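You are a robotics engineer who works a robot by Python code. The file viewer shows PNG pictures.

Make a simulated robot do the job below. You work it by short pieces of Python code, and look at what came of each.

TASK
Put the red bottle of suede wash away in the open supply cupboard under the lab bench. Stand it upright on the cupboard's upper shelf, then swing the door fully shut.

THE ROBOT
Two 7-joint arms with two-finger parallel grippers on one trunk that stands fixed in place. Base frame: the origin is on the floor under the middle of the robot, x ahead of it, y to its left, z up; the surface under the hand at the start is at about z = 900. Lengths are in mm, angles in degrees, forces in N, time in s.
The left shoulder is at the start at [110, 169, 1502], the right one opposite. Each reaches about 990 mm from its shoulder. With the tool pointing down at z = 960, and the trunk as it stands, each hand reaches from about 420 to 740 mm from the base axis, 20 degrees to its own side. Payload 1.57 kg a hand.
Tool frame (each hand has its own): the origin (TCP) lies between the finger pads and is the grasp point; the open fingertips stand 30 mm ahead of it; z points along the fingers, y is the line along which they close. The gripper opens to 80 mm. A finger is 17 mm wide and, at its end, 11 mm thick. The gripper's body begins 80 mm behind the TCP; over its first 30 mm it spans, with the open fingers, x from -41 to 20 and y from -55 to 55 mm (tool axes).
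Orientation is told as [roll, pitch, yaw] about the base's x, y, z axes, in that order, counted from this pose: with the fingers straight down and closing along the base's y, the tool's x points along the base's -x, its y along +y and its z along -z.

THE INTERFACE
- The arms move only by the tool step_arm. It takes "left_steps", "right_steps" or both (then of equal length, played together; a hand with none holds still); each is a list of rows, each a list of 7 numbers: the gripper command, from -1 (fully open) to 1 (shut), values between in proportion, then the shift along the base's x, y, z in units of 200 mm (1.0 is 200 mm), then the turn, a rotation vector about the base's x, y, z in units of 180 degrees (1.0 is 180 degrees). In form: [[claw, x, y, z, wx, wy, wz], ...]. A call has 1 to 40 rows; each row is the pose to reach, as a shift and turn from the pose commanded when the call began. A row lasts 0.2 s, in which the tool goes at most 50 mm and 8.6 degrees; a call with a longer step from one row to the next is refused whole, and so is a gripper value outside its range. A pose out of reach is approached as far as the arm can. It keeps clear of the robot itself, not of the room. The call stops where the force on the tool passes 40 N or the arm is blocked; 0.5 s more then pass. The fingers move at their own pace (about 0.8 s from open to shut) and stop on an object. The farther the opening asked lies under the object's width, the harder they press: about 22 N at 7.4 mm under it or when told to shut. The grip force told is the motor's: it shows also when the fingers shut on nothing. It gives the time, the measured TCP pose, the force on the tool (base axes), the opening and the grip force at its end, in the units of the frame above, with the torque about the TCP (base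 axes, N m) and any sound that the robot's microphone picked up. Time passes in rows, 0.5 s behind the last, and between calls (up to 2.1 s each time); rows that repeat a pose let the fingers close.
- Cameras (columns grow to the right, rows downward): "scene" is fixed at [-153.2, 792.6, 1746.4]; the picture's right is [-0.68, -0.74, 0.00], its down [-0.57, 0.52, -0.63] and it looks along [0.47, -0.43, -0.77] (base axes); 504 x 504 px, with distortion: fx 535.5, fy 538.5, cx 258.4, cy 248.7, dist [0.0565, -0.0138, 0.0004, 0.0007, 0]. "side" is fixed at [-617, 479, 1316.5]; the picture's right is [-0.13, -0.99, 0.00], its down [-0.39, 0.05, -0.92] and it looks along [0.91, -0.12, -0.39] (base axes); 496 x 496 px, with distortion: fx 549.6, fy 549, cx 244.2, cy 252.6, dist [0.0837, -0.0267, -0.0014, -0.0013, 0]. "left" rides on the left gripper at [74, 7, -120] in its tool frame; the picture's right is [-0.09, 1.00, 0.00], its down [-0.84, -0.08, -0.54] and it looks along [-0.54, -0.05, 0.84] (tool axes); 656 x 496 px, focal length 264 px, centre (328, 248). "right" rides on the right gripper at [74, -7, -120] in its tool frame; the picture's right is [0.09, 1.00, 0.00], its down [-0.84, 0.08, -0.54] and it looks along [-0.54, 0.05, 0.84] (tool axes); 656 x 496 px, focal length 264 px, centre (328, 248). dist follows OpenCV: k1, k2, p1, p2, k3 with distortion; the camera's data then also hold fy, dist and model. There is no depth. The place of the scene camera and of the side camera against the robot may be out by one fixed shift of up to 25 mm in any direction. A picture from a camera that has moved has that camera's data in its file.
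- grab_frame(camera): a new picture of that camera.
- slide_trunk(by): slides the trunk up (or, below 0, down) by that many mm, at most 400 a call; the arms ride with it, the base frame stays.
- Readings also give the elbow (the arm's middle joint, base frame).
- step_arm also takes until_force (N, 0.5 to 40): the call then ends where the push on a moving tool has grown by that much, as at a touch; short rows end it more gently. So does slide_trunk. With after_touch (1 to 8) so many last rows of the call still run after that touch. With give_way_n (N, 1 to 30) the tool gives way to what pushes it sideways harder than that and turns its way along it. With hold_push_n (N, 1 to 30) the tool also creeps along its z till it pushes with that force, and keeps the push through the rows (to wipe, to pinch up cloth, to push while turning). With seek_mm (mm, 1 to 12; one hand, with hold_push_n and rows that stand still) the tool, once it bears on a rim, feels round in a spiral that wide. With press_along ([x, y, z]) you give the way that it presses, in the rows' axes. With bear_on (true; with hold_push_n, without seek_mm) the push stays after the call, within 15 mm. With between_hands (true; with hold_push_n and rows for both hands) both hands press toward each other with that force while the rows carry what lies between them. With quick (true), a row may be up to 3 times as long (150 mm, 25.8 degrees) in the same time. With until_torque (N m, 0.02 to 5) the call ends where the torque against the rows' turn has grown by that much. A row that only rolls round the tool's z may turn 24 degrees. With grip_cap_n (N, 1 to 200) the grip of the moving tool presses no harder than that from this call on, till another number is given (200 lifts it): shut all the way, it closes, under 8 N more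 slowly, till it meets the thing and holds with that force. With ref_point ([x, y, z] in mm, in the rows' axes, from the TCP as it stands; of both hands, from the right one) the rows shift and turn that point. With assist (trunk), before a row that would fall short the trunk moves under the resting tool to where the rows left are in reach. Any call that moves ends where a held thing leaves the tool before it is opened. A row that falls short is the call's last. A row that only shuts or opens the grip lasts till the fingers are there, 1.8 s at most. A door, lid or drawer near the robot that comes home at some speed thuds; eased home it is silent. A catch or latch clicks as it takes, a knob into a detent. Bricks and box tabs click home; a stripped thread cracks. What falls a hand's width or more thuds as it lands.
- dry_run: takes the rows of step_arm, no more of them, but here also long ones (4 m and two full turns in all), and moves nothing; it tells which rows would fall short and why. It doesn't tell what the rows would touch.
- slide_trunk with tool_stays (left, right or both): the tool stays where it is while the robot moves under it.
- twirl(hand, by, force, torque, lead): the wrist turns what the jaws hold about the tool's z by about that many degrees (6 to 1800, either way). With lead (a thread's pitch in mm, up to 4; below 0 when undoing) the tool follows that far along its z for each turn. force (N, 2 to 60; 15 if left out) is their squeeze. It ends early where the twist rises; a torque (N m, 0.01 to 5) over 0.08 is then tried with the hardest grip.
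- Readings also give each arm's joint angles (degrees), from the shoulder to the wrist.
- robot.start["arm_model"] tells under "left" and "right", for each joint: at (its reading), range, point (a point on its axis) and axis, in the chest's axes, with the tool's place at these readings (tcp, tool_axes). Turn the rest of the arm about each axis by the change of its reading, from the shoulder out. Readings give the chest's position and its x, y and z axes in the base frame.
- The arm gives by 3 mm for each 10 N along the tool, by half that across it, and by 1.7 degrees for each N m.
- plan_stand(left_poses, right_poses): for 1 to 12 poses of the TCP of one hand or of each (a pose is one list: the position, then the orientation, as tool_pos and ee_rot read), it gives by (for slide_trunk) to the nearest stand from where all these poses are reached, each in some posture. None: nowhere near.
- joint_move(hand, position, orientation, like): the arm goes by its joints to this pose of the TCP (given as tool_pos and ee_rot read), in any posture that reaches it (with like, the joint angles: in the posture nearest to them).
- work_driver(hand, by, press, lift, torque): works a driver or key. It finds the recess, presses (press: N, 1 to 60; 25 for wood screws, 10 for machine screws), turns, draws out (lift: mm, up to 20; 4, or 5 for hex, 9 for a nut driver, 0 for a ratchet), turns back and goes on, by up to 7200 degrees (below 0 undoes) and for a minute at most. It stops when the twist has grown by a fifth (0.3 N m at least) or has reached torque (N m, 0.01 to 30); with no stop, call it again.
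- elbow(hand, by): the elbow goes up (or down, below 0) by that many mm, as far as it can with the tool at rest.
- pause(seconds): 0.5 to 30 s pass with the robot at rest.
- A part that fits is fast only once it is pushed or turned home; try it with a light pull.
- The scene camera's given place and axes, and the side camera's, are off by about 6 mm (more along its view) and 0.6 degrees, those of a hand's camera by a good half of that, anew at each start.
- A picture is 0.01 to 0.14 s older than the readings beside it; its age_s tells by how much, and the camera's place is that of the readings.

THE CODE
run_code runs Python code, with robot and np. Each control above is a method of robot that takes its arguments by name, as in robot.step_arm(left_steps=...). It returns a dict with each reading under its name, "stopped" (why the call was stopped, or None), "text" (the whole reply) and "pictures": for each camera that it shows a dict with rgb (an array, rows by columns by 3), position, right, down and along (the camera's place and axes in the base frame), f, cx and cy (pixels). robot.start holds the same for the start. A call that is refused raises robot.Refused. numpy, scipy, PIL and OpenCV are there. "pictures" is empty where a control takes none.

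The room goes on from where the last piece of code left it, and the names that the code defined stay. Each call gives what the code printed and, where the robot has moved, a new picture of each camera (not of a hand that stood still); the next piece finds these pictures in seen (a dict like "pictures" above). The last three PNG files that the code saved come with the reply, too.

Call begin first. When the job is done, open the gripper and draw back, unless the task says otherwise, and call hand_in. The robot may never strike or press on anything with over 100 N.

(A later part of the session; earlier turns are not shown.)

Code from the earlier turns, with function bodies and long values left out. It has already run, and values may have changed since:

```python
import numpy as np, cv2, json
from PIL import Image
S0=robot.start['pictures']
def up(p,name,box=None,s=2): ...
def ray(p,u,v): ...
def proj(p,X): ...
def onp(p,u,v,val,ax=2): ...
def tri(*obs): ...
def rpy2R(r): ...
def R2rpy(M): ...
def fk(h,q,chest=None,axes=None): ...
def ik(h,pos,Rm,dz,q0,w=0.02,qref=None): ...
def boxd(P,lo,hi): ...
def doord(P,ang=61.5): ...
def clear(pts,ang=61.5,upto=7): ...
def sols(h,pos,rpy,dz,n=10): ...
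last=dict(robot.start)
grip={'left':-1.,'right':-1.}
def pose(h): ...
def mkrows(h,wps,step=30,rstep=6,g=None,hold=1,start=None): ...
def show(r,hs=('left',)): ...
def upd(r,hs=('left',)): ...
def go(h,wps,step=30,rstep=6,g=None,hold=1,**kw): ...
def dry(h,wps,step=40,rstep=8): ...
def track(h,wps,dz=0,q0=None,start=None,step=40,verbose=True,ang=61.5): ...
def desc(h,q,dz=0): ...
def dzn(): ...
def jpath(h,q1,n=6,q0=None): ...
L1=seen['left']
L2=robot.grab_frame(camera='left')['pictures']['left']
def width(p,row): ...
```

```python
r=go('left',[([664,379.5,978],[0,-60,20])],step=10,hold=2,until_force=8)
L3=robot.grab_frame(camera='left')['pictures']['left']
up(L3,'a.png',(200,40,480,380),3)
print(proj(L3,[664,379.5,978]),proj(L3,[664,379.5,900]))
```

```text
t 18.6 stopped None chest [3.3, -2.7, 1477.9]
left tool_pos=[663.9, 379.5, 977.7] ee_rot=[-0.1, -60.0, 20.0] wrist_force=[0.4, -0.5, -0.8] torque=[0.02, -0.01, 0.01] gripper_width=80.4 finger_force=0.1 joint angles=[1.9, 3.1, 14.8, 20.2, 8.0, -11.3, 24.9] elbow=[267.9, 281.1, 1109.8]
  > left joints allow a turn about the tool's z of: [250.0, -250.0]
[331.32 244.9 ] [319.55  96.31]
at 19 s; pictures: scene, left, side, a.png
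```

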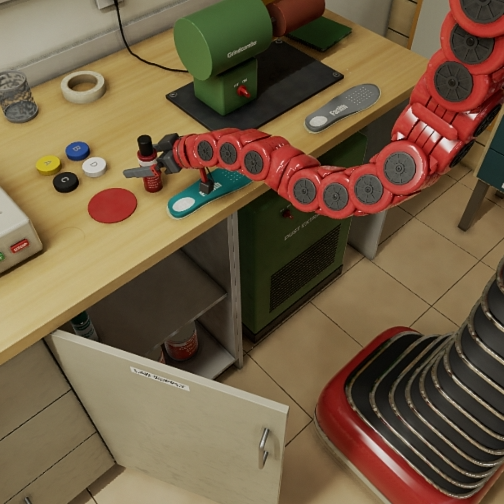

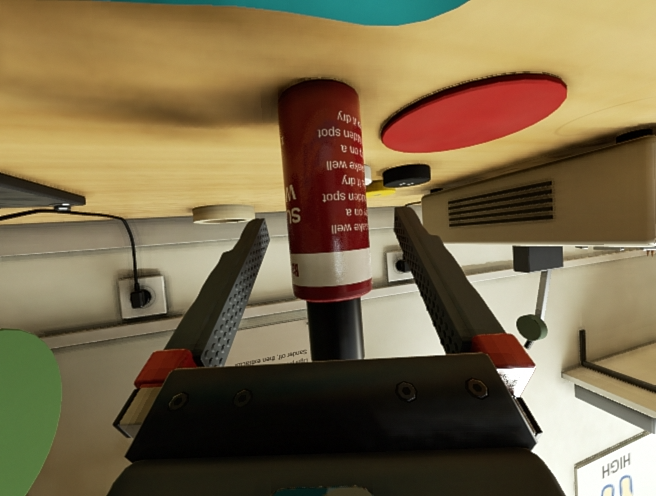

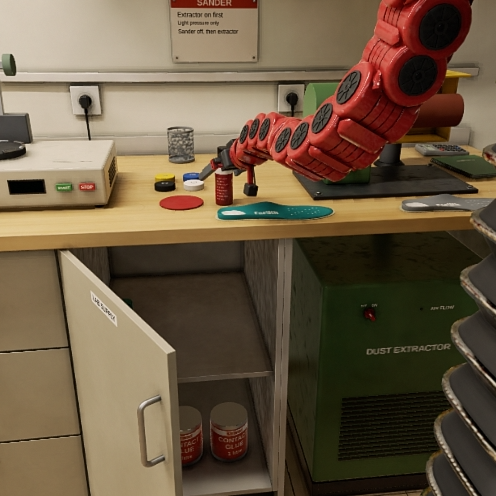

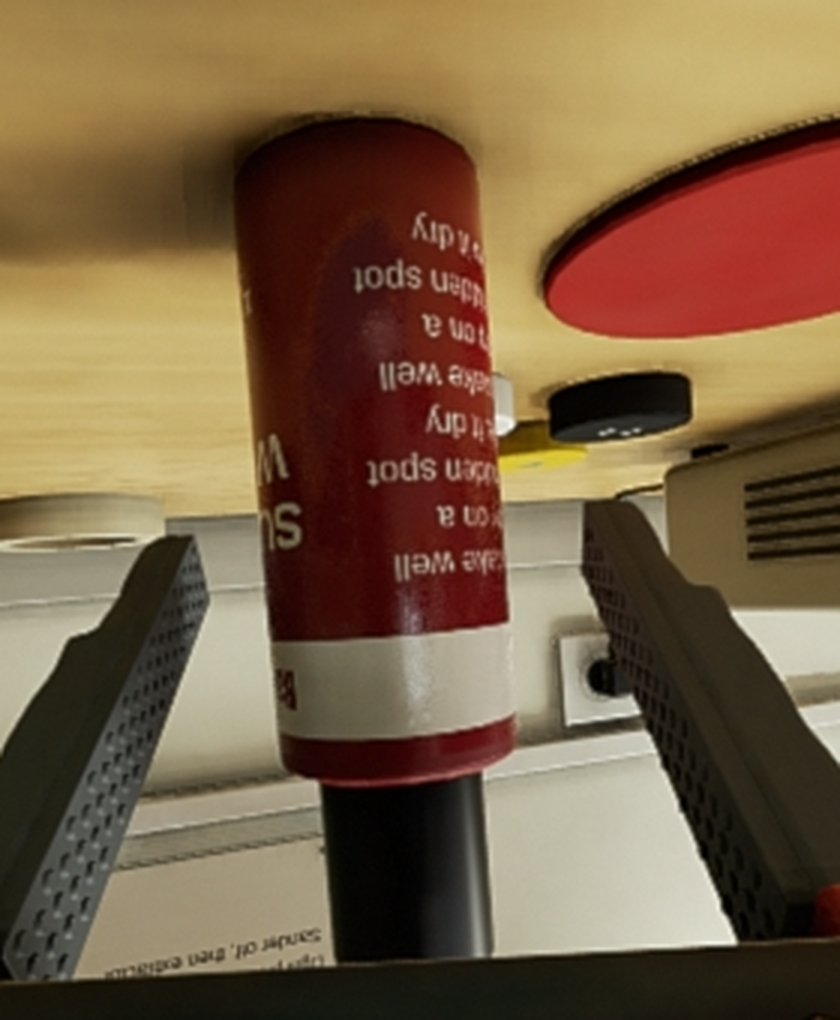

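```python
grip['left']=1.
r=upd(robot.step_arm(left_steps=[[1,0,0,0,0,0,0]]*8,grip_cap_n=16))
GRASP=pose('left');L4=robot.grab_frame(camera='left')['pictures']['left']
if 30<last['left_gripper_width']<46:
    r=go('left',[([664,379.5,1022],[0,-60,20])],step=9,hold=4)
up(L4,'a.png',(200,40,480,380),3)
```

```text
t 21.9 stopped None chest [3.3, -2.7, 1477.9]
left tool_pos=[663.6, 379.7, 977.8] ee_rot=[-0.1, -60.0, 20.0] wrist_force=[-0.5, 0.1, -0.5] torque=[-0.05, -0.02, -0.05] gripper_width=41.1 finger_force=13.0 joint angles=[1.9, 3.1, 14.9, 20.3, 8.1, -11.4, 24.8] elbow=[265.5, 281.0, 1110.9]
  > left joints allow a turn about the tool's z of: [250.0, -250.0]
t 23.7 stopped None chest [2.8, -1.2, 1475.6]
left tool_pos=[664.2, 380.2, 1022.1] ee_rot=[0.1, -60.0, 19.9] wrist_force=[0.0, -0.7, -1.4] torque=[0.02, -0.01, -0.01] gripper_width=41.1 finger_force=12.7 joint angles=[2.6, 2.8, 17.9, 23.0, 12.6, -14.6, 26.9] elbow=[269.0, 295.2, 1132.0]
  > left joints allow a turn about the tool's z of: [230.0, -230.0]
at 24 s; pictures: scene, left, side, a.png
```

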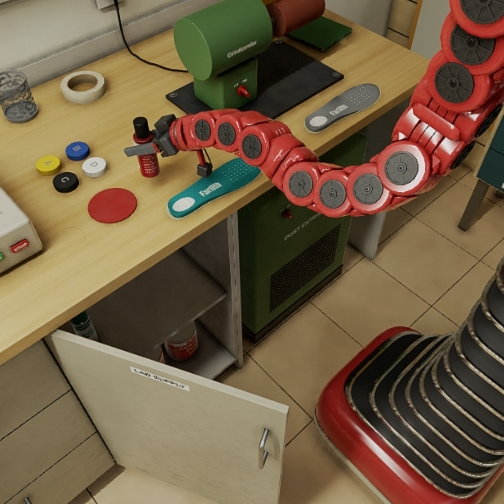

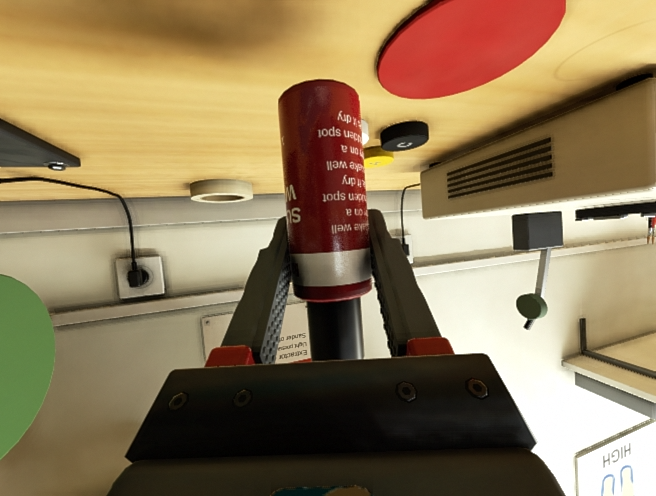

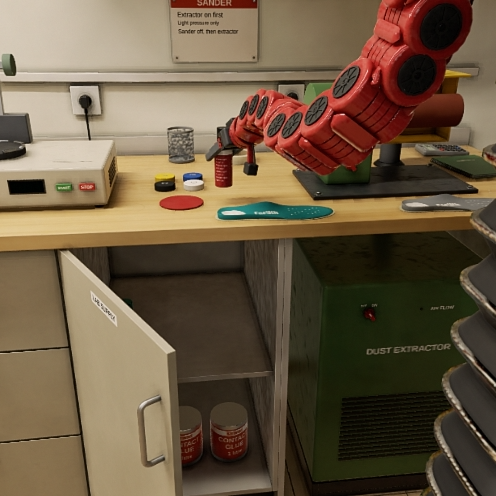

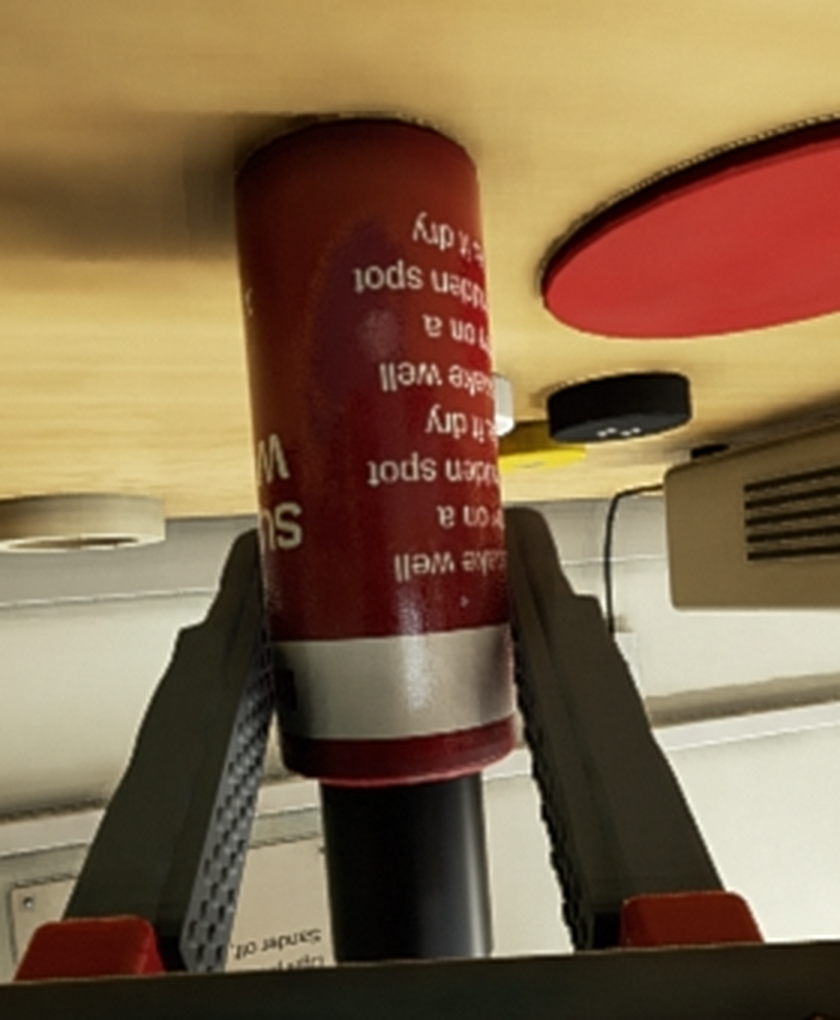

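```python
wl=[([500,380,1015],[0,-60,20]),([425,385,1005],[0,-60,20])]
r=dry('left',wl+[([425,385,850],None)])
if 'every row' in r['text']:
    r=go('left',wl,step=20,hold=2)
```

```text
every row is in reach
t 27.1 stopped None chest [1.3, -2.5, 1478.1]
left tool_pos=[424.4, 386.6, 1004.6] ee_rot=[0.0, -59.8, 20.0] wrist_force=[0.4, -0.3, -0.9] torque=[0.0, 0.05, -0.01] gripper_width=41.1 finger_force=13.3 joint angles=[43.2, -9.3, 30.8, 32.8, 28.5, -9.4, 26.4] elbow=[29.6, 283.5, 1156.3]
  > left joints allow a turn about the tool's z of: [220.0, -260.0]
at 27 s; pictures: scene, left, side
```

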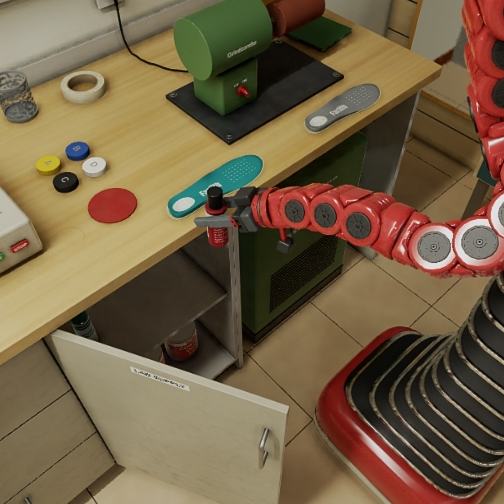

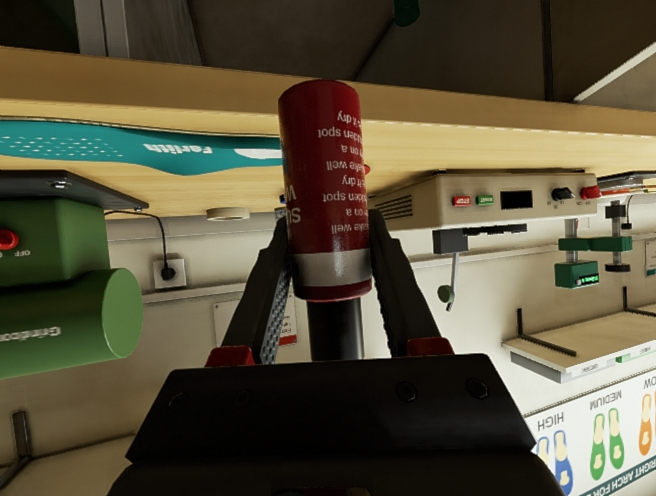

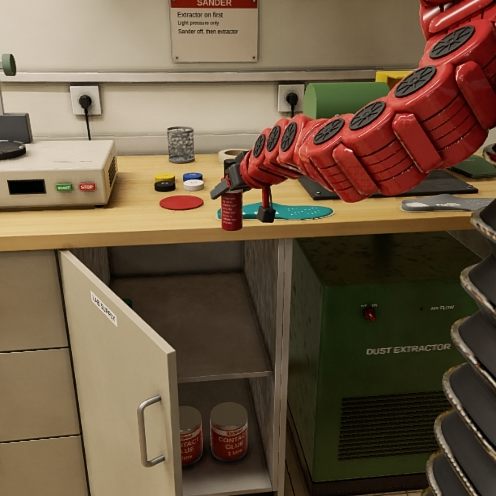

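```python
r=upd(robot.slide_trunk(by=-250,until_force=10),('left','right'))
```

```text
t 43.1 stopped None chest [2.1, -0.7, 1229.4]
left tool_pos=[425.4, 385.8, 754.3] ee_rot=[0.0, -60.0, 19.8] wrist_force=[0.8, 0.1, -0.7] torque=[-0.05, 0.0, -0.01] gripper_width=41.1 finger_force=13.0 joint angles=[42.6, -9.3, 30.5, 32.6, 28.1, -9.4, 26.6] elbow=[31.5, 283.3, 903.8]
right tool_pos=[345.4, -656.4, 1037.0] ee_rot=[4.8, 0.4, -89.6] wrist_force=[-1.0, 0.6, 0.2] torque=[-0.01, 0.02, 0.03] gripper_width=79.5 finger_force=0.0 joint angles=[117.5, 34.5, -32.1, 6.5, 18.3, -39.3, 45.1] elbow=[190.9, -522.1, 1244.3]
at 43 s; pictures: scene, right, left, side
```

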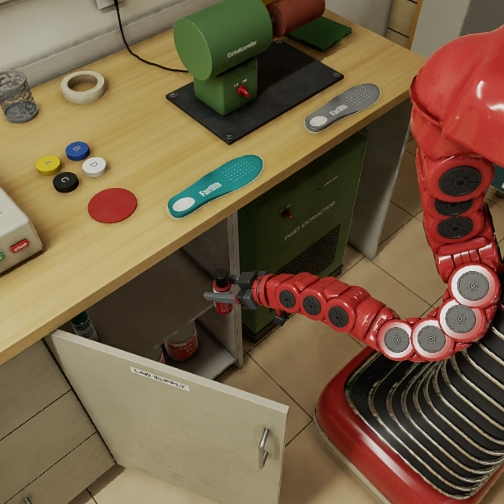

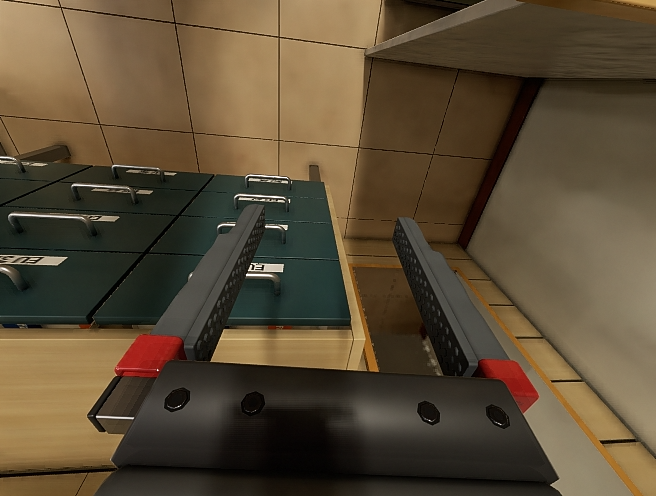

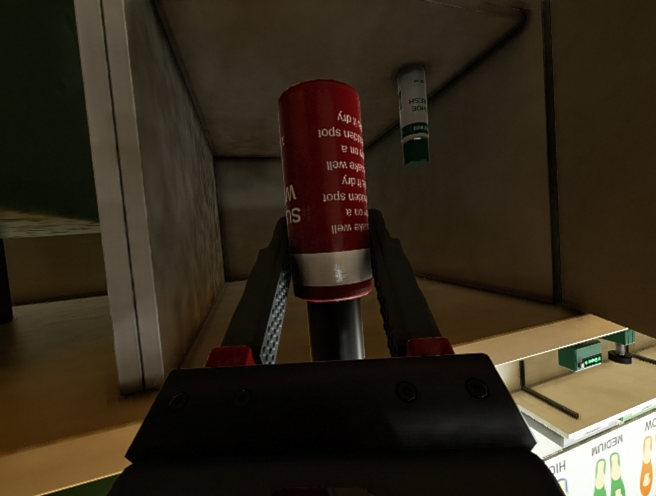

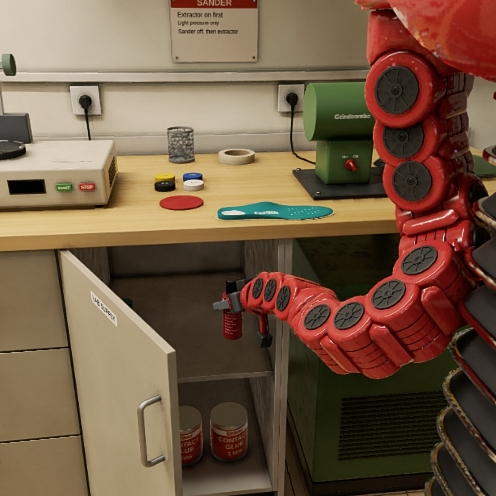

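```python
L5=seen['left']
r=upd(robot.slide_trunk(by=-160,until_force=10),('left','right'))
L6=robot.grab_frame(camera='left')['pictures']['left']
def bright(p,name,box=None,s=2,g=0.55):
    up((255*(p['rgb']/255.)**g).astype(np.uint8),name,box,s)
bright(L5,'a.png');bright(L6,'b.png')
```

```text
t 53.7 stopped None chest [1.5, 0.0, 1068.0]
left tool_pos=[423.2, 387.0, 593.8] ee_rot=[0.1, -60.0, 20.1] wrist_force=[-0.6, 0.2, -1.3] torque=[-0.02, -0.01, 0.01] gripper_width=41.1 finger_force=13.4 joint angles=[43.3, -9.2, 30.7, 32.8, 28.7, -9.4, 26.1] elbow=[32.4, 281.4, 745.6]
right tool_pos=[345.7, -655.5, 877.9] ee_rot=[4.8, 0.4, -89.6] wrist_force=[0.0, 0.2, -0.3] torque=[0.02, 0.01, -0.01] gripper_width=79.5 finger_force=0.1 joint angles=[117.4, 34.6, -32.0, 6.4, 18.8, -39.2, 45.3] elbow=[188.7, -520.7, 1087.5]
at 54 s; pictures: scene, right, left, side, a.png, b.png
```

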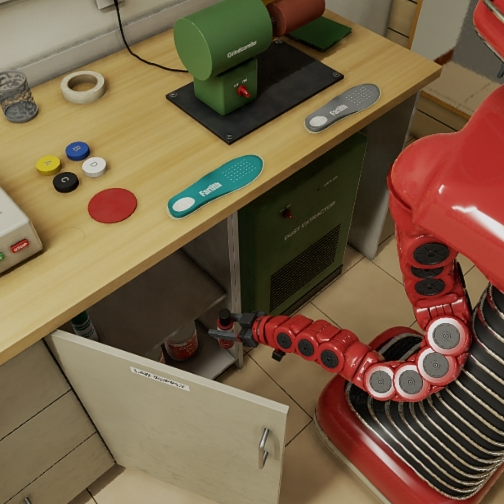

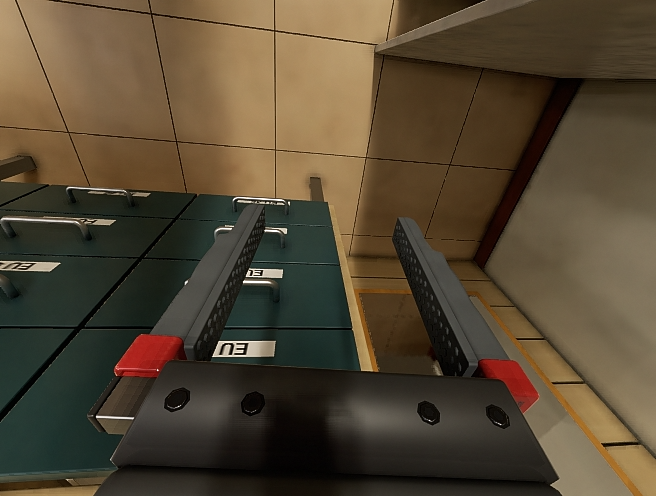

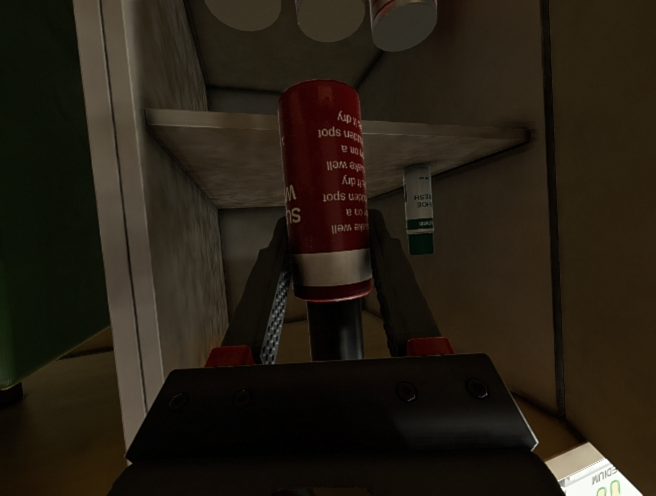

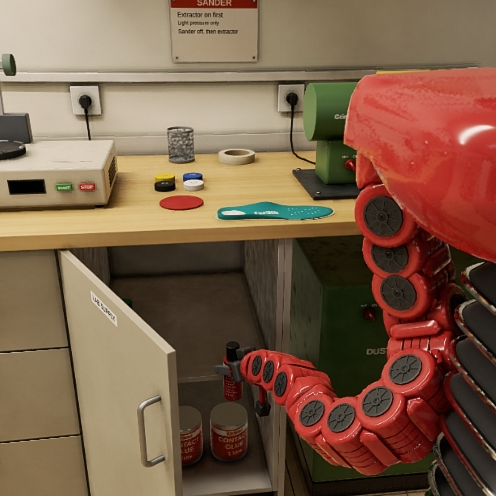

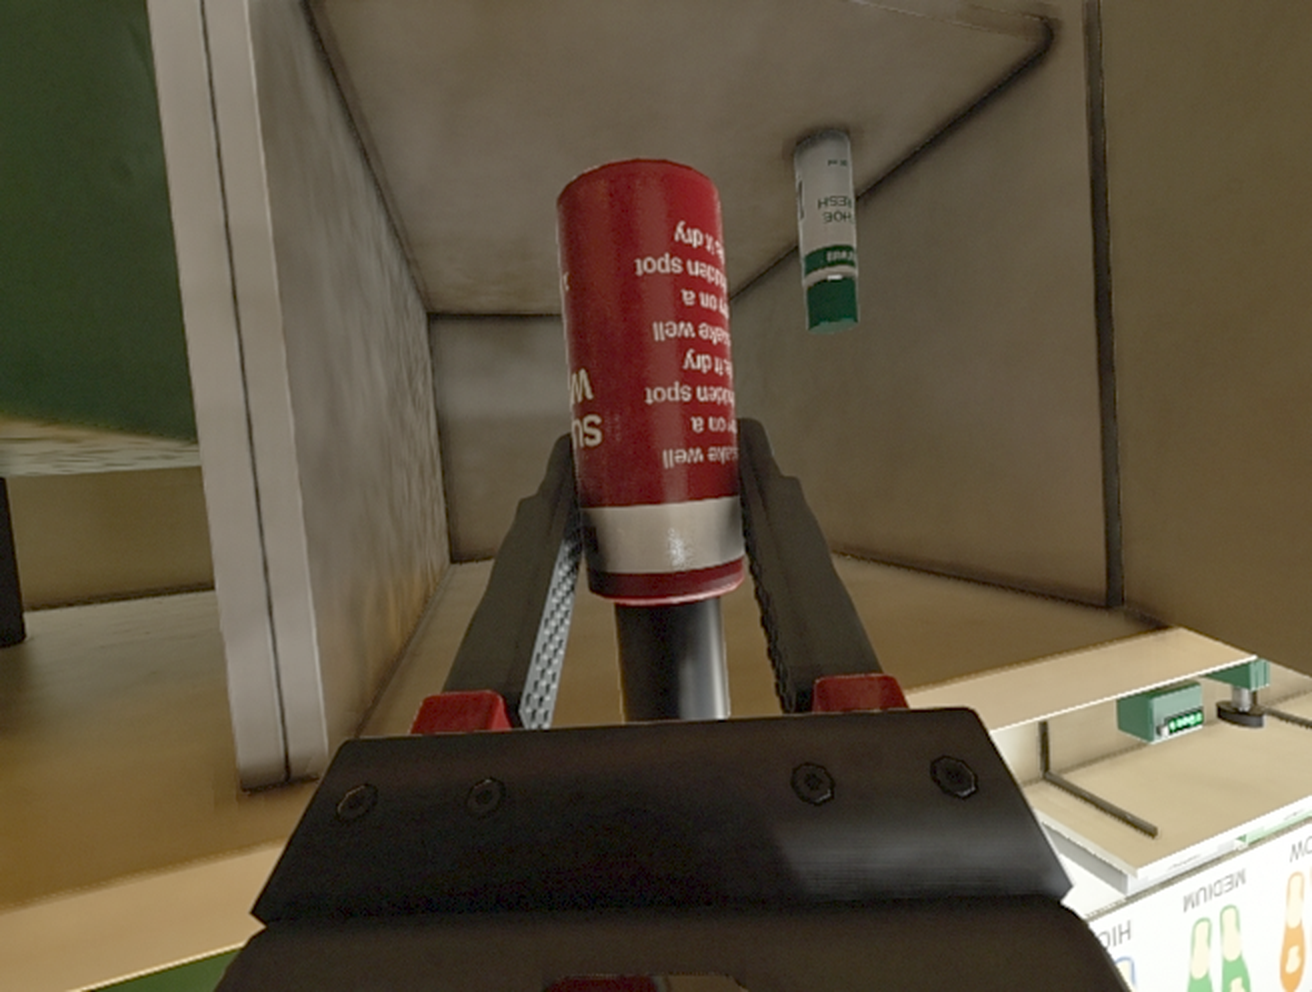

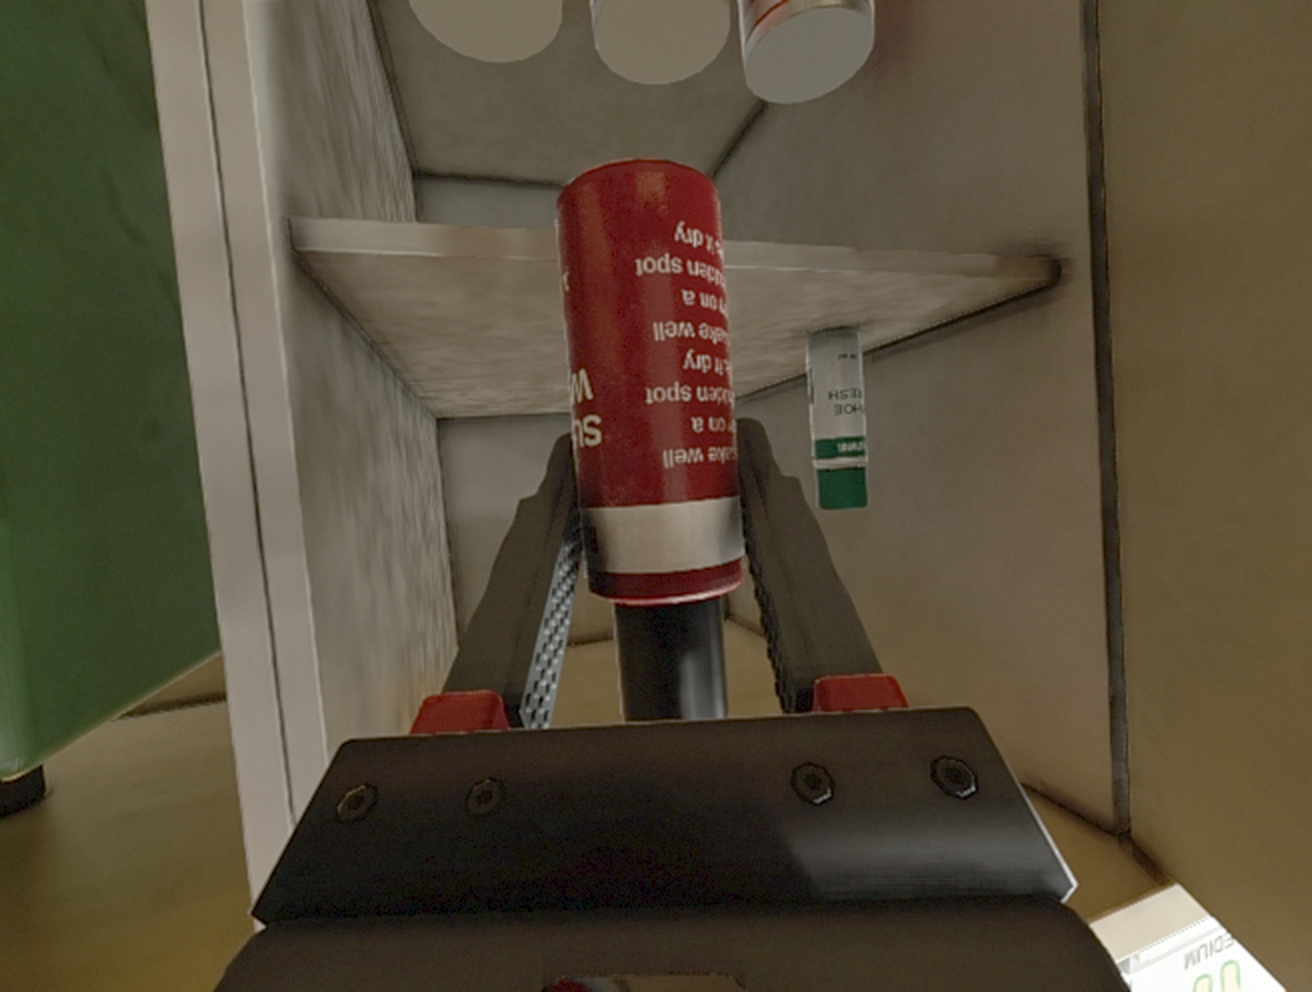

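```python
h2=lambda p,u,v:(p,u/2-.25,v/2-.25)
print('can base',tri(h2(L5,825,128),h2(L6,834,327)))
print('can top',tri(h2(L5,833,329),h2(L6,843,508)))
print('shelf back right',tri(h2(L5,428,314),h2(L6,438,418)))
print('shelf front left',tri(h2(L5,1050,38),h2(L6,1056,280)))
print('hinge top',tri(h2(L5,1113,606),h2(L6,1121,834)))
print('shelf front right',onp(*h2(L6,295,250),467))
print('wall front top',onp(*h2(L5,328,778),865),onp(*h2(L5,288,783),865),onp(*h2(L5,241,789),865))
wl=[([520,420,590],[0,-60,20]),([670,460,585],[0,-60,20]),([670,460,545],None)]
track('left',wl,dz=dzn());r=dry('left',wl)
```

```text
can base (array([665.5, 623.6, 483.4]), [0.8, 0.8])
can top (array([693.2, 640.6, 636.5]), [0.2, 0.2])
shelf back right (array([1181.7,  271.2,  478.9]), [0.3, 0.3])
shelf front left (array([556.8, 722.9, 482.1]), [0.6, 0.6])
hinge top (array([536.2, 729.9, 863. ]), [0.1, 0.1])
shelf front right [595.28 260.21 467.  ]
wall front top [536.54 267.43 865.  ] [539.73 252.15 865.  ] [543.31 234.48 865.  ]
[520. 420. 590.] [0, -60, 20] err 0.1 0.0 [ 16.  -3.  14.  32.   8. -20.  24.] elb [155. 329. 702.] wr [345. 356. 698.] {'bench': 222, 'rwall': 186, 'door': 182, 'shelf': 267}
[670. 460. 585.] [0, -60, 20] err 0.0 0.0 [  9.   7.  14.  21.  16. -16.  11.] elb [316. 343. 734.] wr [495. 396. 693.] {'bench': 157, 'rwall': 140, 'door': 241, 'shelf': 197}
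[670. 460. 545.] None err 0.1 0.1 [ 11.   8.  11.  17.  20. -11.   1.] elb [333. 337. 736.] wr [495. 396. 653.] {'bench': 167, 'rwall': 140, 'door': 254, 'shelf': 158}
every row is in reach
at 54 s; pictures: scene, side
```

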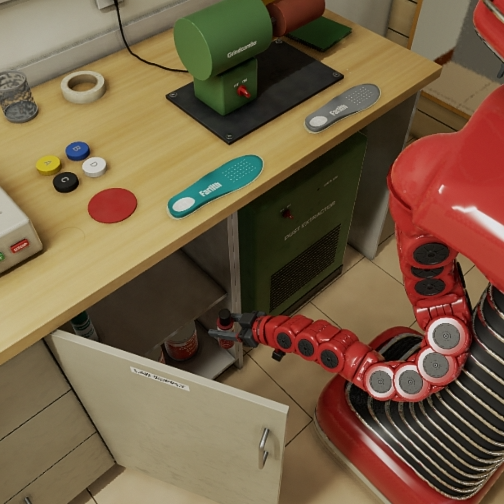

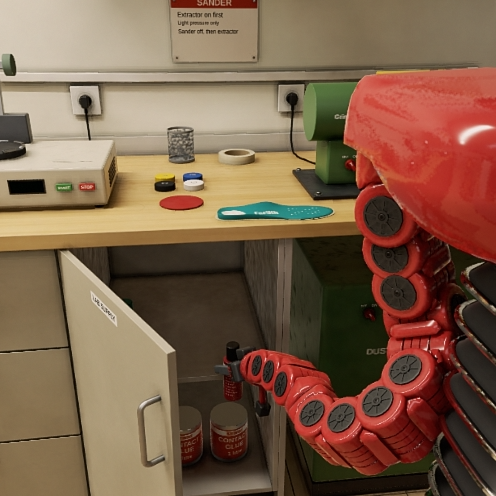

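```python
r=go('left',[([520,410,600],[0,-60,20]),([672,455,598],[0,-60,20])],step=15,hold=3,until_force=8)
L7=robot.grab_frame(camera='left')['pictures']['left'];bright(L7,'a.png')
```

```text
t 64.8 stopped None chest [2.3, -0.3, 1066.3]
left tool_pos=[673.0, 453.2, 598.3] ee_rot=[0.0, -60.0, 20.1] wrist_force=[0.5, 0.9, -0.9] torque=[0.01, 0.01, -0.03] gripper_width=41.1 finger_force=13.4 joint angles=[4.0, 5.5, 19.9, 17.7, 31.7, -10.6, 7.3] elbow=[282.9, 325.4, 730.9]
  > left joints allow a turn about the tool's z of: [190.0, -240.0]
at 65 s; pictures: scene, left, side, a.png
```

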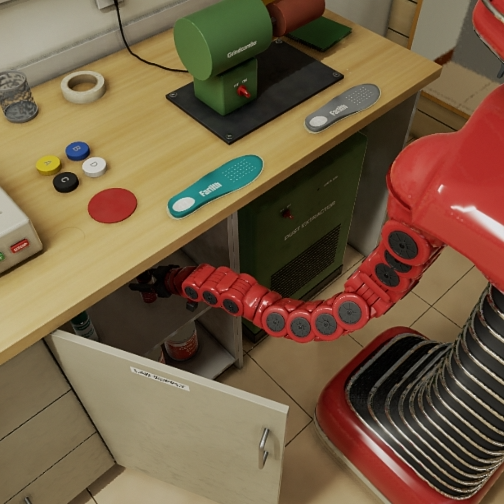

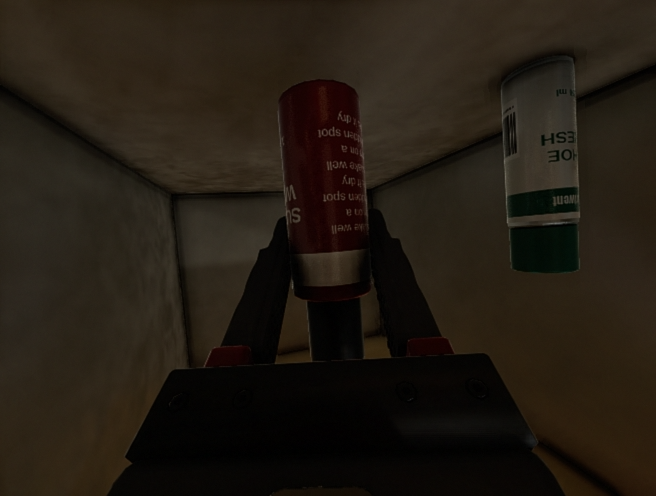

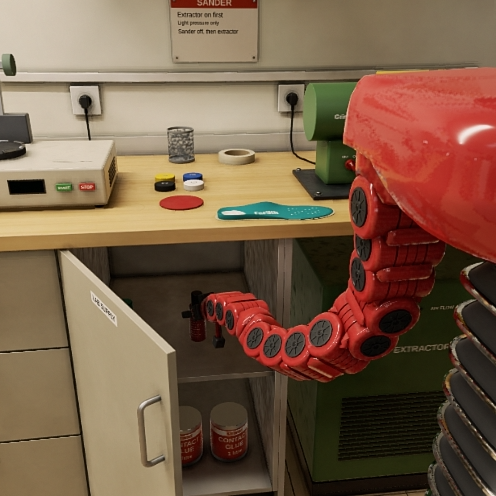

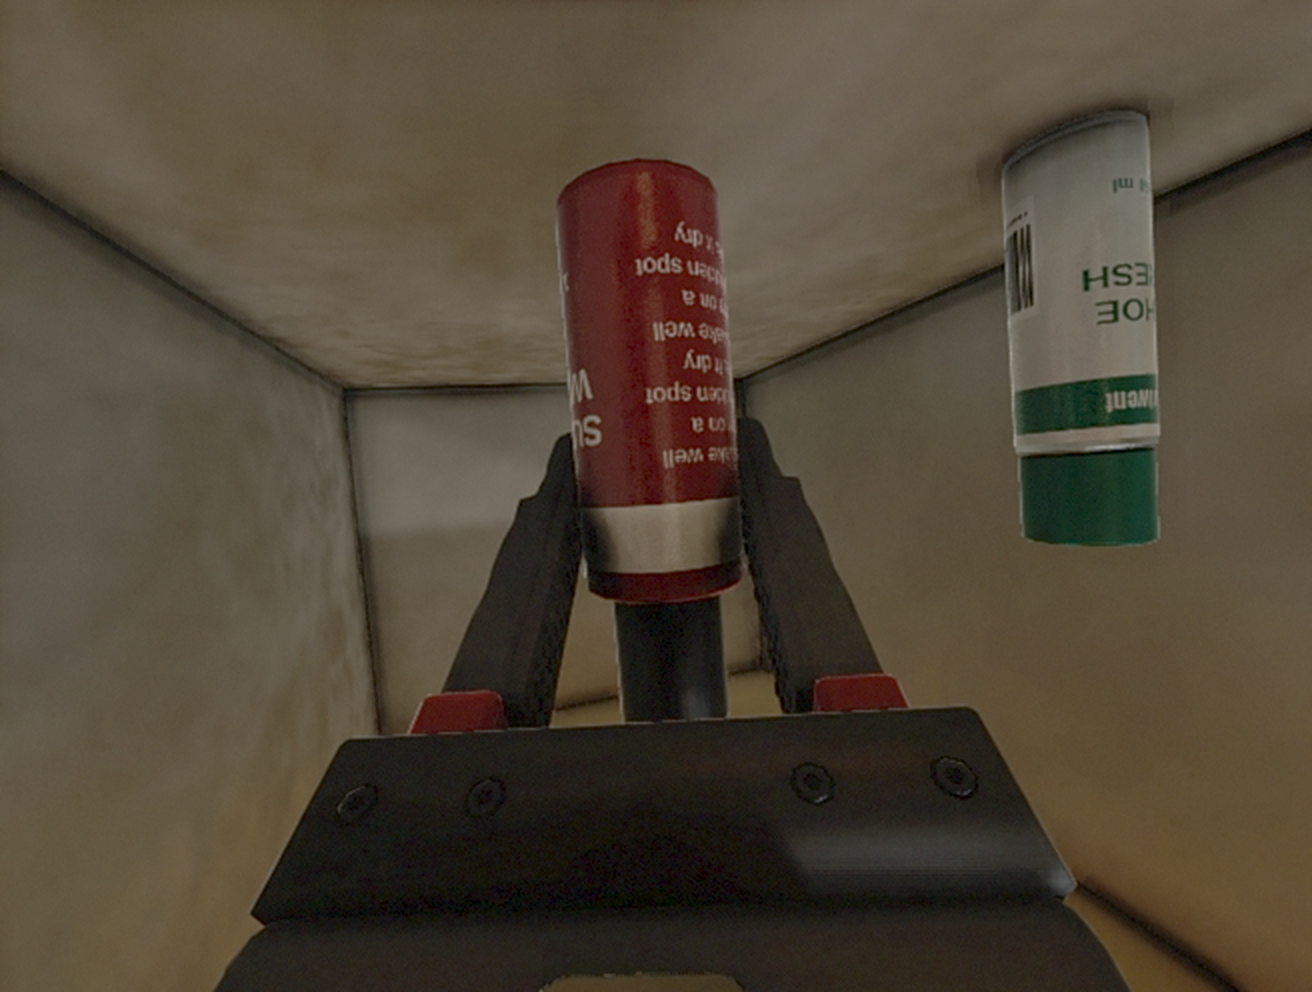

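```python
r=go('left',[([672,454,572],[0,-60,20])],step=6,hold=1,until_force=4)
if not r['stopped']:
    r=go('left',[([672,454,540],[0,-60,20])],step=1.5,hold=1,until_force=3)
r=upd(robot.pause(seconds=1))
L8=robot.grab_frame(camera='left')['pictures']['left'];bright(L8,'a.png')
```

```text
t 66.3 stopped None chest [2.3, -0.3, 1066.3]
left tool_pos=[672.8, 454.4, 571.9] ee_rot=[0.0, -60.0, 20.1] wrist_force=[0.8, 0.2, -1.9] torque=[0.0, 0.0, -0.02] gripper_width=41.1 finger_force=13.5 joint angles=[2.5, 5.8, 19.0, 15.8, 33.7, -8.6, 2.9] elbow=[284.7, 321.4, 722.7]
  > left joints allow a turn about the tool's z of: [180.0, -250.0]
t 70.0 stopped stopped in row 16 (left hand): the force on the tool changed by as much as was asked; the commanded pose now lies on the row's line, as far along as the tool got chest [2.1, -0.5, 1066.3]
left tool_pos=[672.6, 455.5, 554.0] ee_rot=[-0.1, -60.0, 20.0] wrist_force=[-0.2, -0.6, -0.4] torque=[-0.02, -0.05, -0.03] gripper_width=41.1 finger_force=13.6 joint angles=[1.7, 6.2, 18.2, 14.2, 36.4, -7.2, -2.0] elbow=[289.8, 315.5, 716.6]
  > left joints allow a turn about the tool's z of: [170.0, -240.0]
  > stopped in row 16 (left hand): the force on the tool changed by as much as was asked; the commanded pose now lies on the row's line, as far along as the tool got
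t 71.0 stopped None chest [2.2, -0.4, 1066.3]
left tool_pos=[672.6, 455.6, 554.1] ee_rot=[0.0, -60.0, 20.0] wrist_force=[0.2, 0.3, -1.2] torque=[-0.01, -0.06, 0.03] gripper_width=41.1 finger_force=13.7 joint angles=[1.6, 6.2, 18.2, 14.2, 36.4, -7.2, -2.0] elbow=[289.8, 315.5, 716.6]
at 71 s; pictures: scene, left, side, a.png
```

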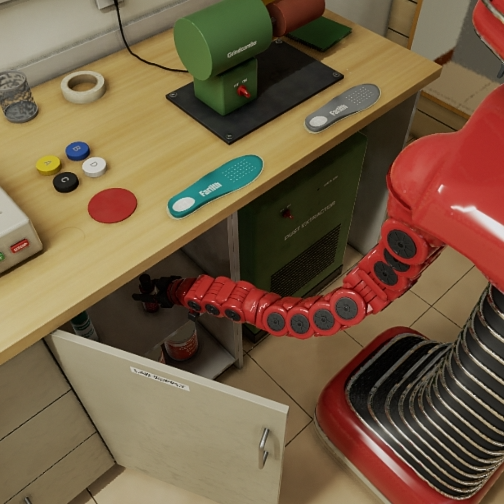

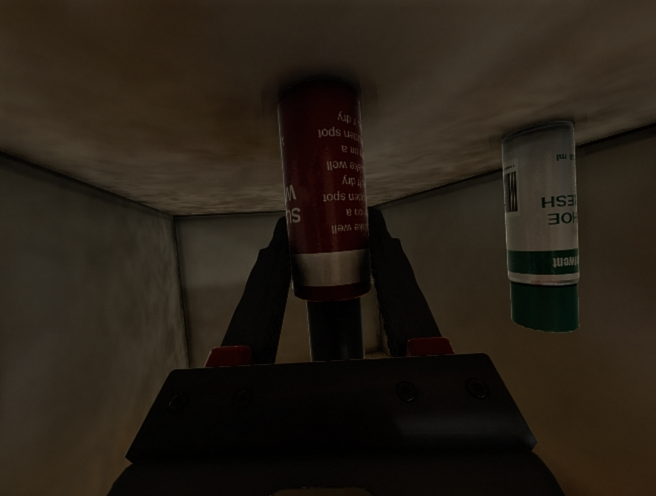

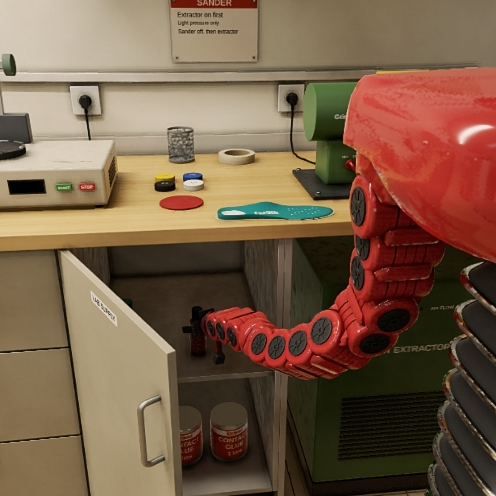

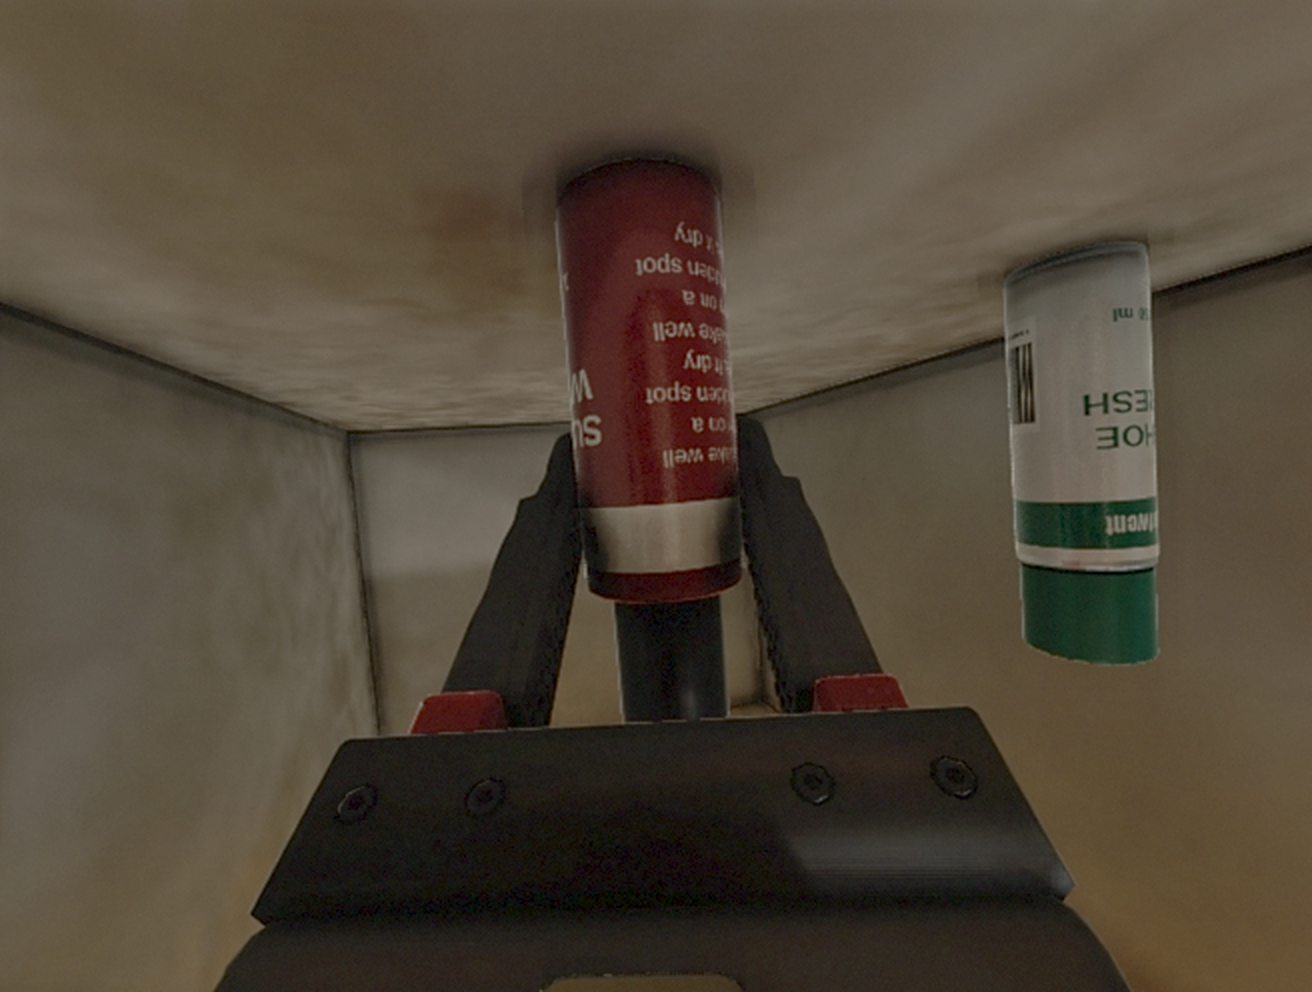

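```python
r=upd(robot.step_arm(left_steps=[[1,0,0,-0.8/200,0,0,0]]*4))
rows=[[g,0,0,0,0,0,0] for g in [0.0,-0.15,-0.3,-0.5,-0.75,-1,-1,-1]]
r=upd(robot.step_arm(left_steps=rows));grip['left']=-1.
L9=robot.grab_frame(camera='left')['pictures']['left'];bright(L9,'a.png')
if last['left_gripper_width']>75:
    p,_=pose('left');d=np.array([np.cos(np.radians(20)),np.sin(np.radians(20)),0])
    r=go('left',[(p-90*d+[0,0,15],None)],step=10,hold=2,until_force=6)
L10=robot.grab_frame(camera='left')['pictures']['left'];bright(L10,'b.png')
```

```text
t 71.9 stopped None chest [2.2, -0.4, 1066.3]
left tool_pos=[672.6, 455.6, 554.1] ee_rot=[0.0, -60.0, 20.0] wrist_force=[0.1, -0.8, -0.6] torque=[-0.04, -0.02, -0.02] gripper_width=41.1 finger_force=12.5 joint angles=[1.6, 6.2, 18.2, 14.2, 36.4, -7.2, -2.0] elbow=[289.8, 315.5, 716.6]
  > left joints allow a turn about the tool's z of: [170.0, -240.0]
t 74.3 stopped None chest [2.1, -0.4, 1066.3]
left tool_pos=[671.3, 453.5, 551.4] ee_rot=[-0.6, -60.2, 20.5] wrist_force=[0.6, -0.1, -0.7] torque=[0.01, 0.03, 0.0] gripper_width=80.0 finger_force=0.1 joint angles=[1.8, 6.2, 18.1, 14.2, 37.0, -7.1, -2.6] elbow=[289.8, 315.5, 716.6]
  > left joints allow a turn about the tool's z of: [170.0, -240.0]
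t 78.5 stopped None chest [1.8, -0.5, 1066.3]
left tool_pos=[587.1, 423.1, 567.0] ee_rot=[-0.5, -60.0, 20.4] wrist_force=[-0.4, -0.2, -0.6] torque=[0.0, 0.03, -0.02] gripper_width=80.0 finger_force=0.0 joint angles=[13.7, -0.3, 17.5, 23.3, 22.2, -10.9, 15.2] elbow=[194.3, 308.8, 702.5]
  > left joints allow a turn about the tool's z of: [250.0, -260.0]
at 79 s; pictures: scene, left, side, a.png, b.png
```

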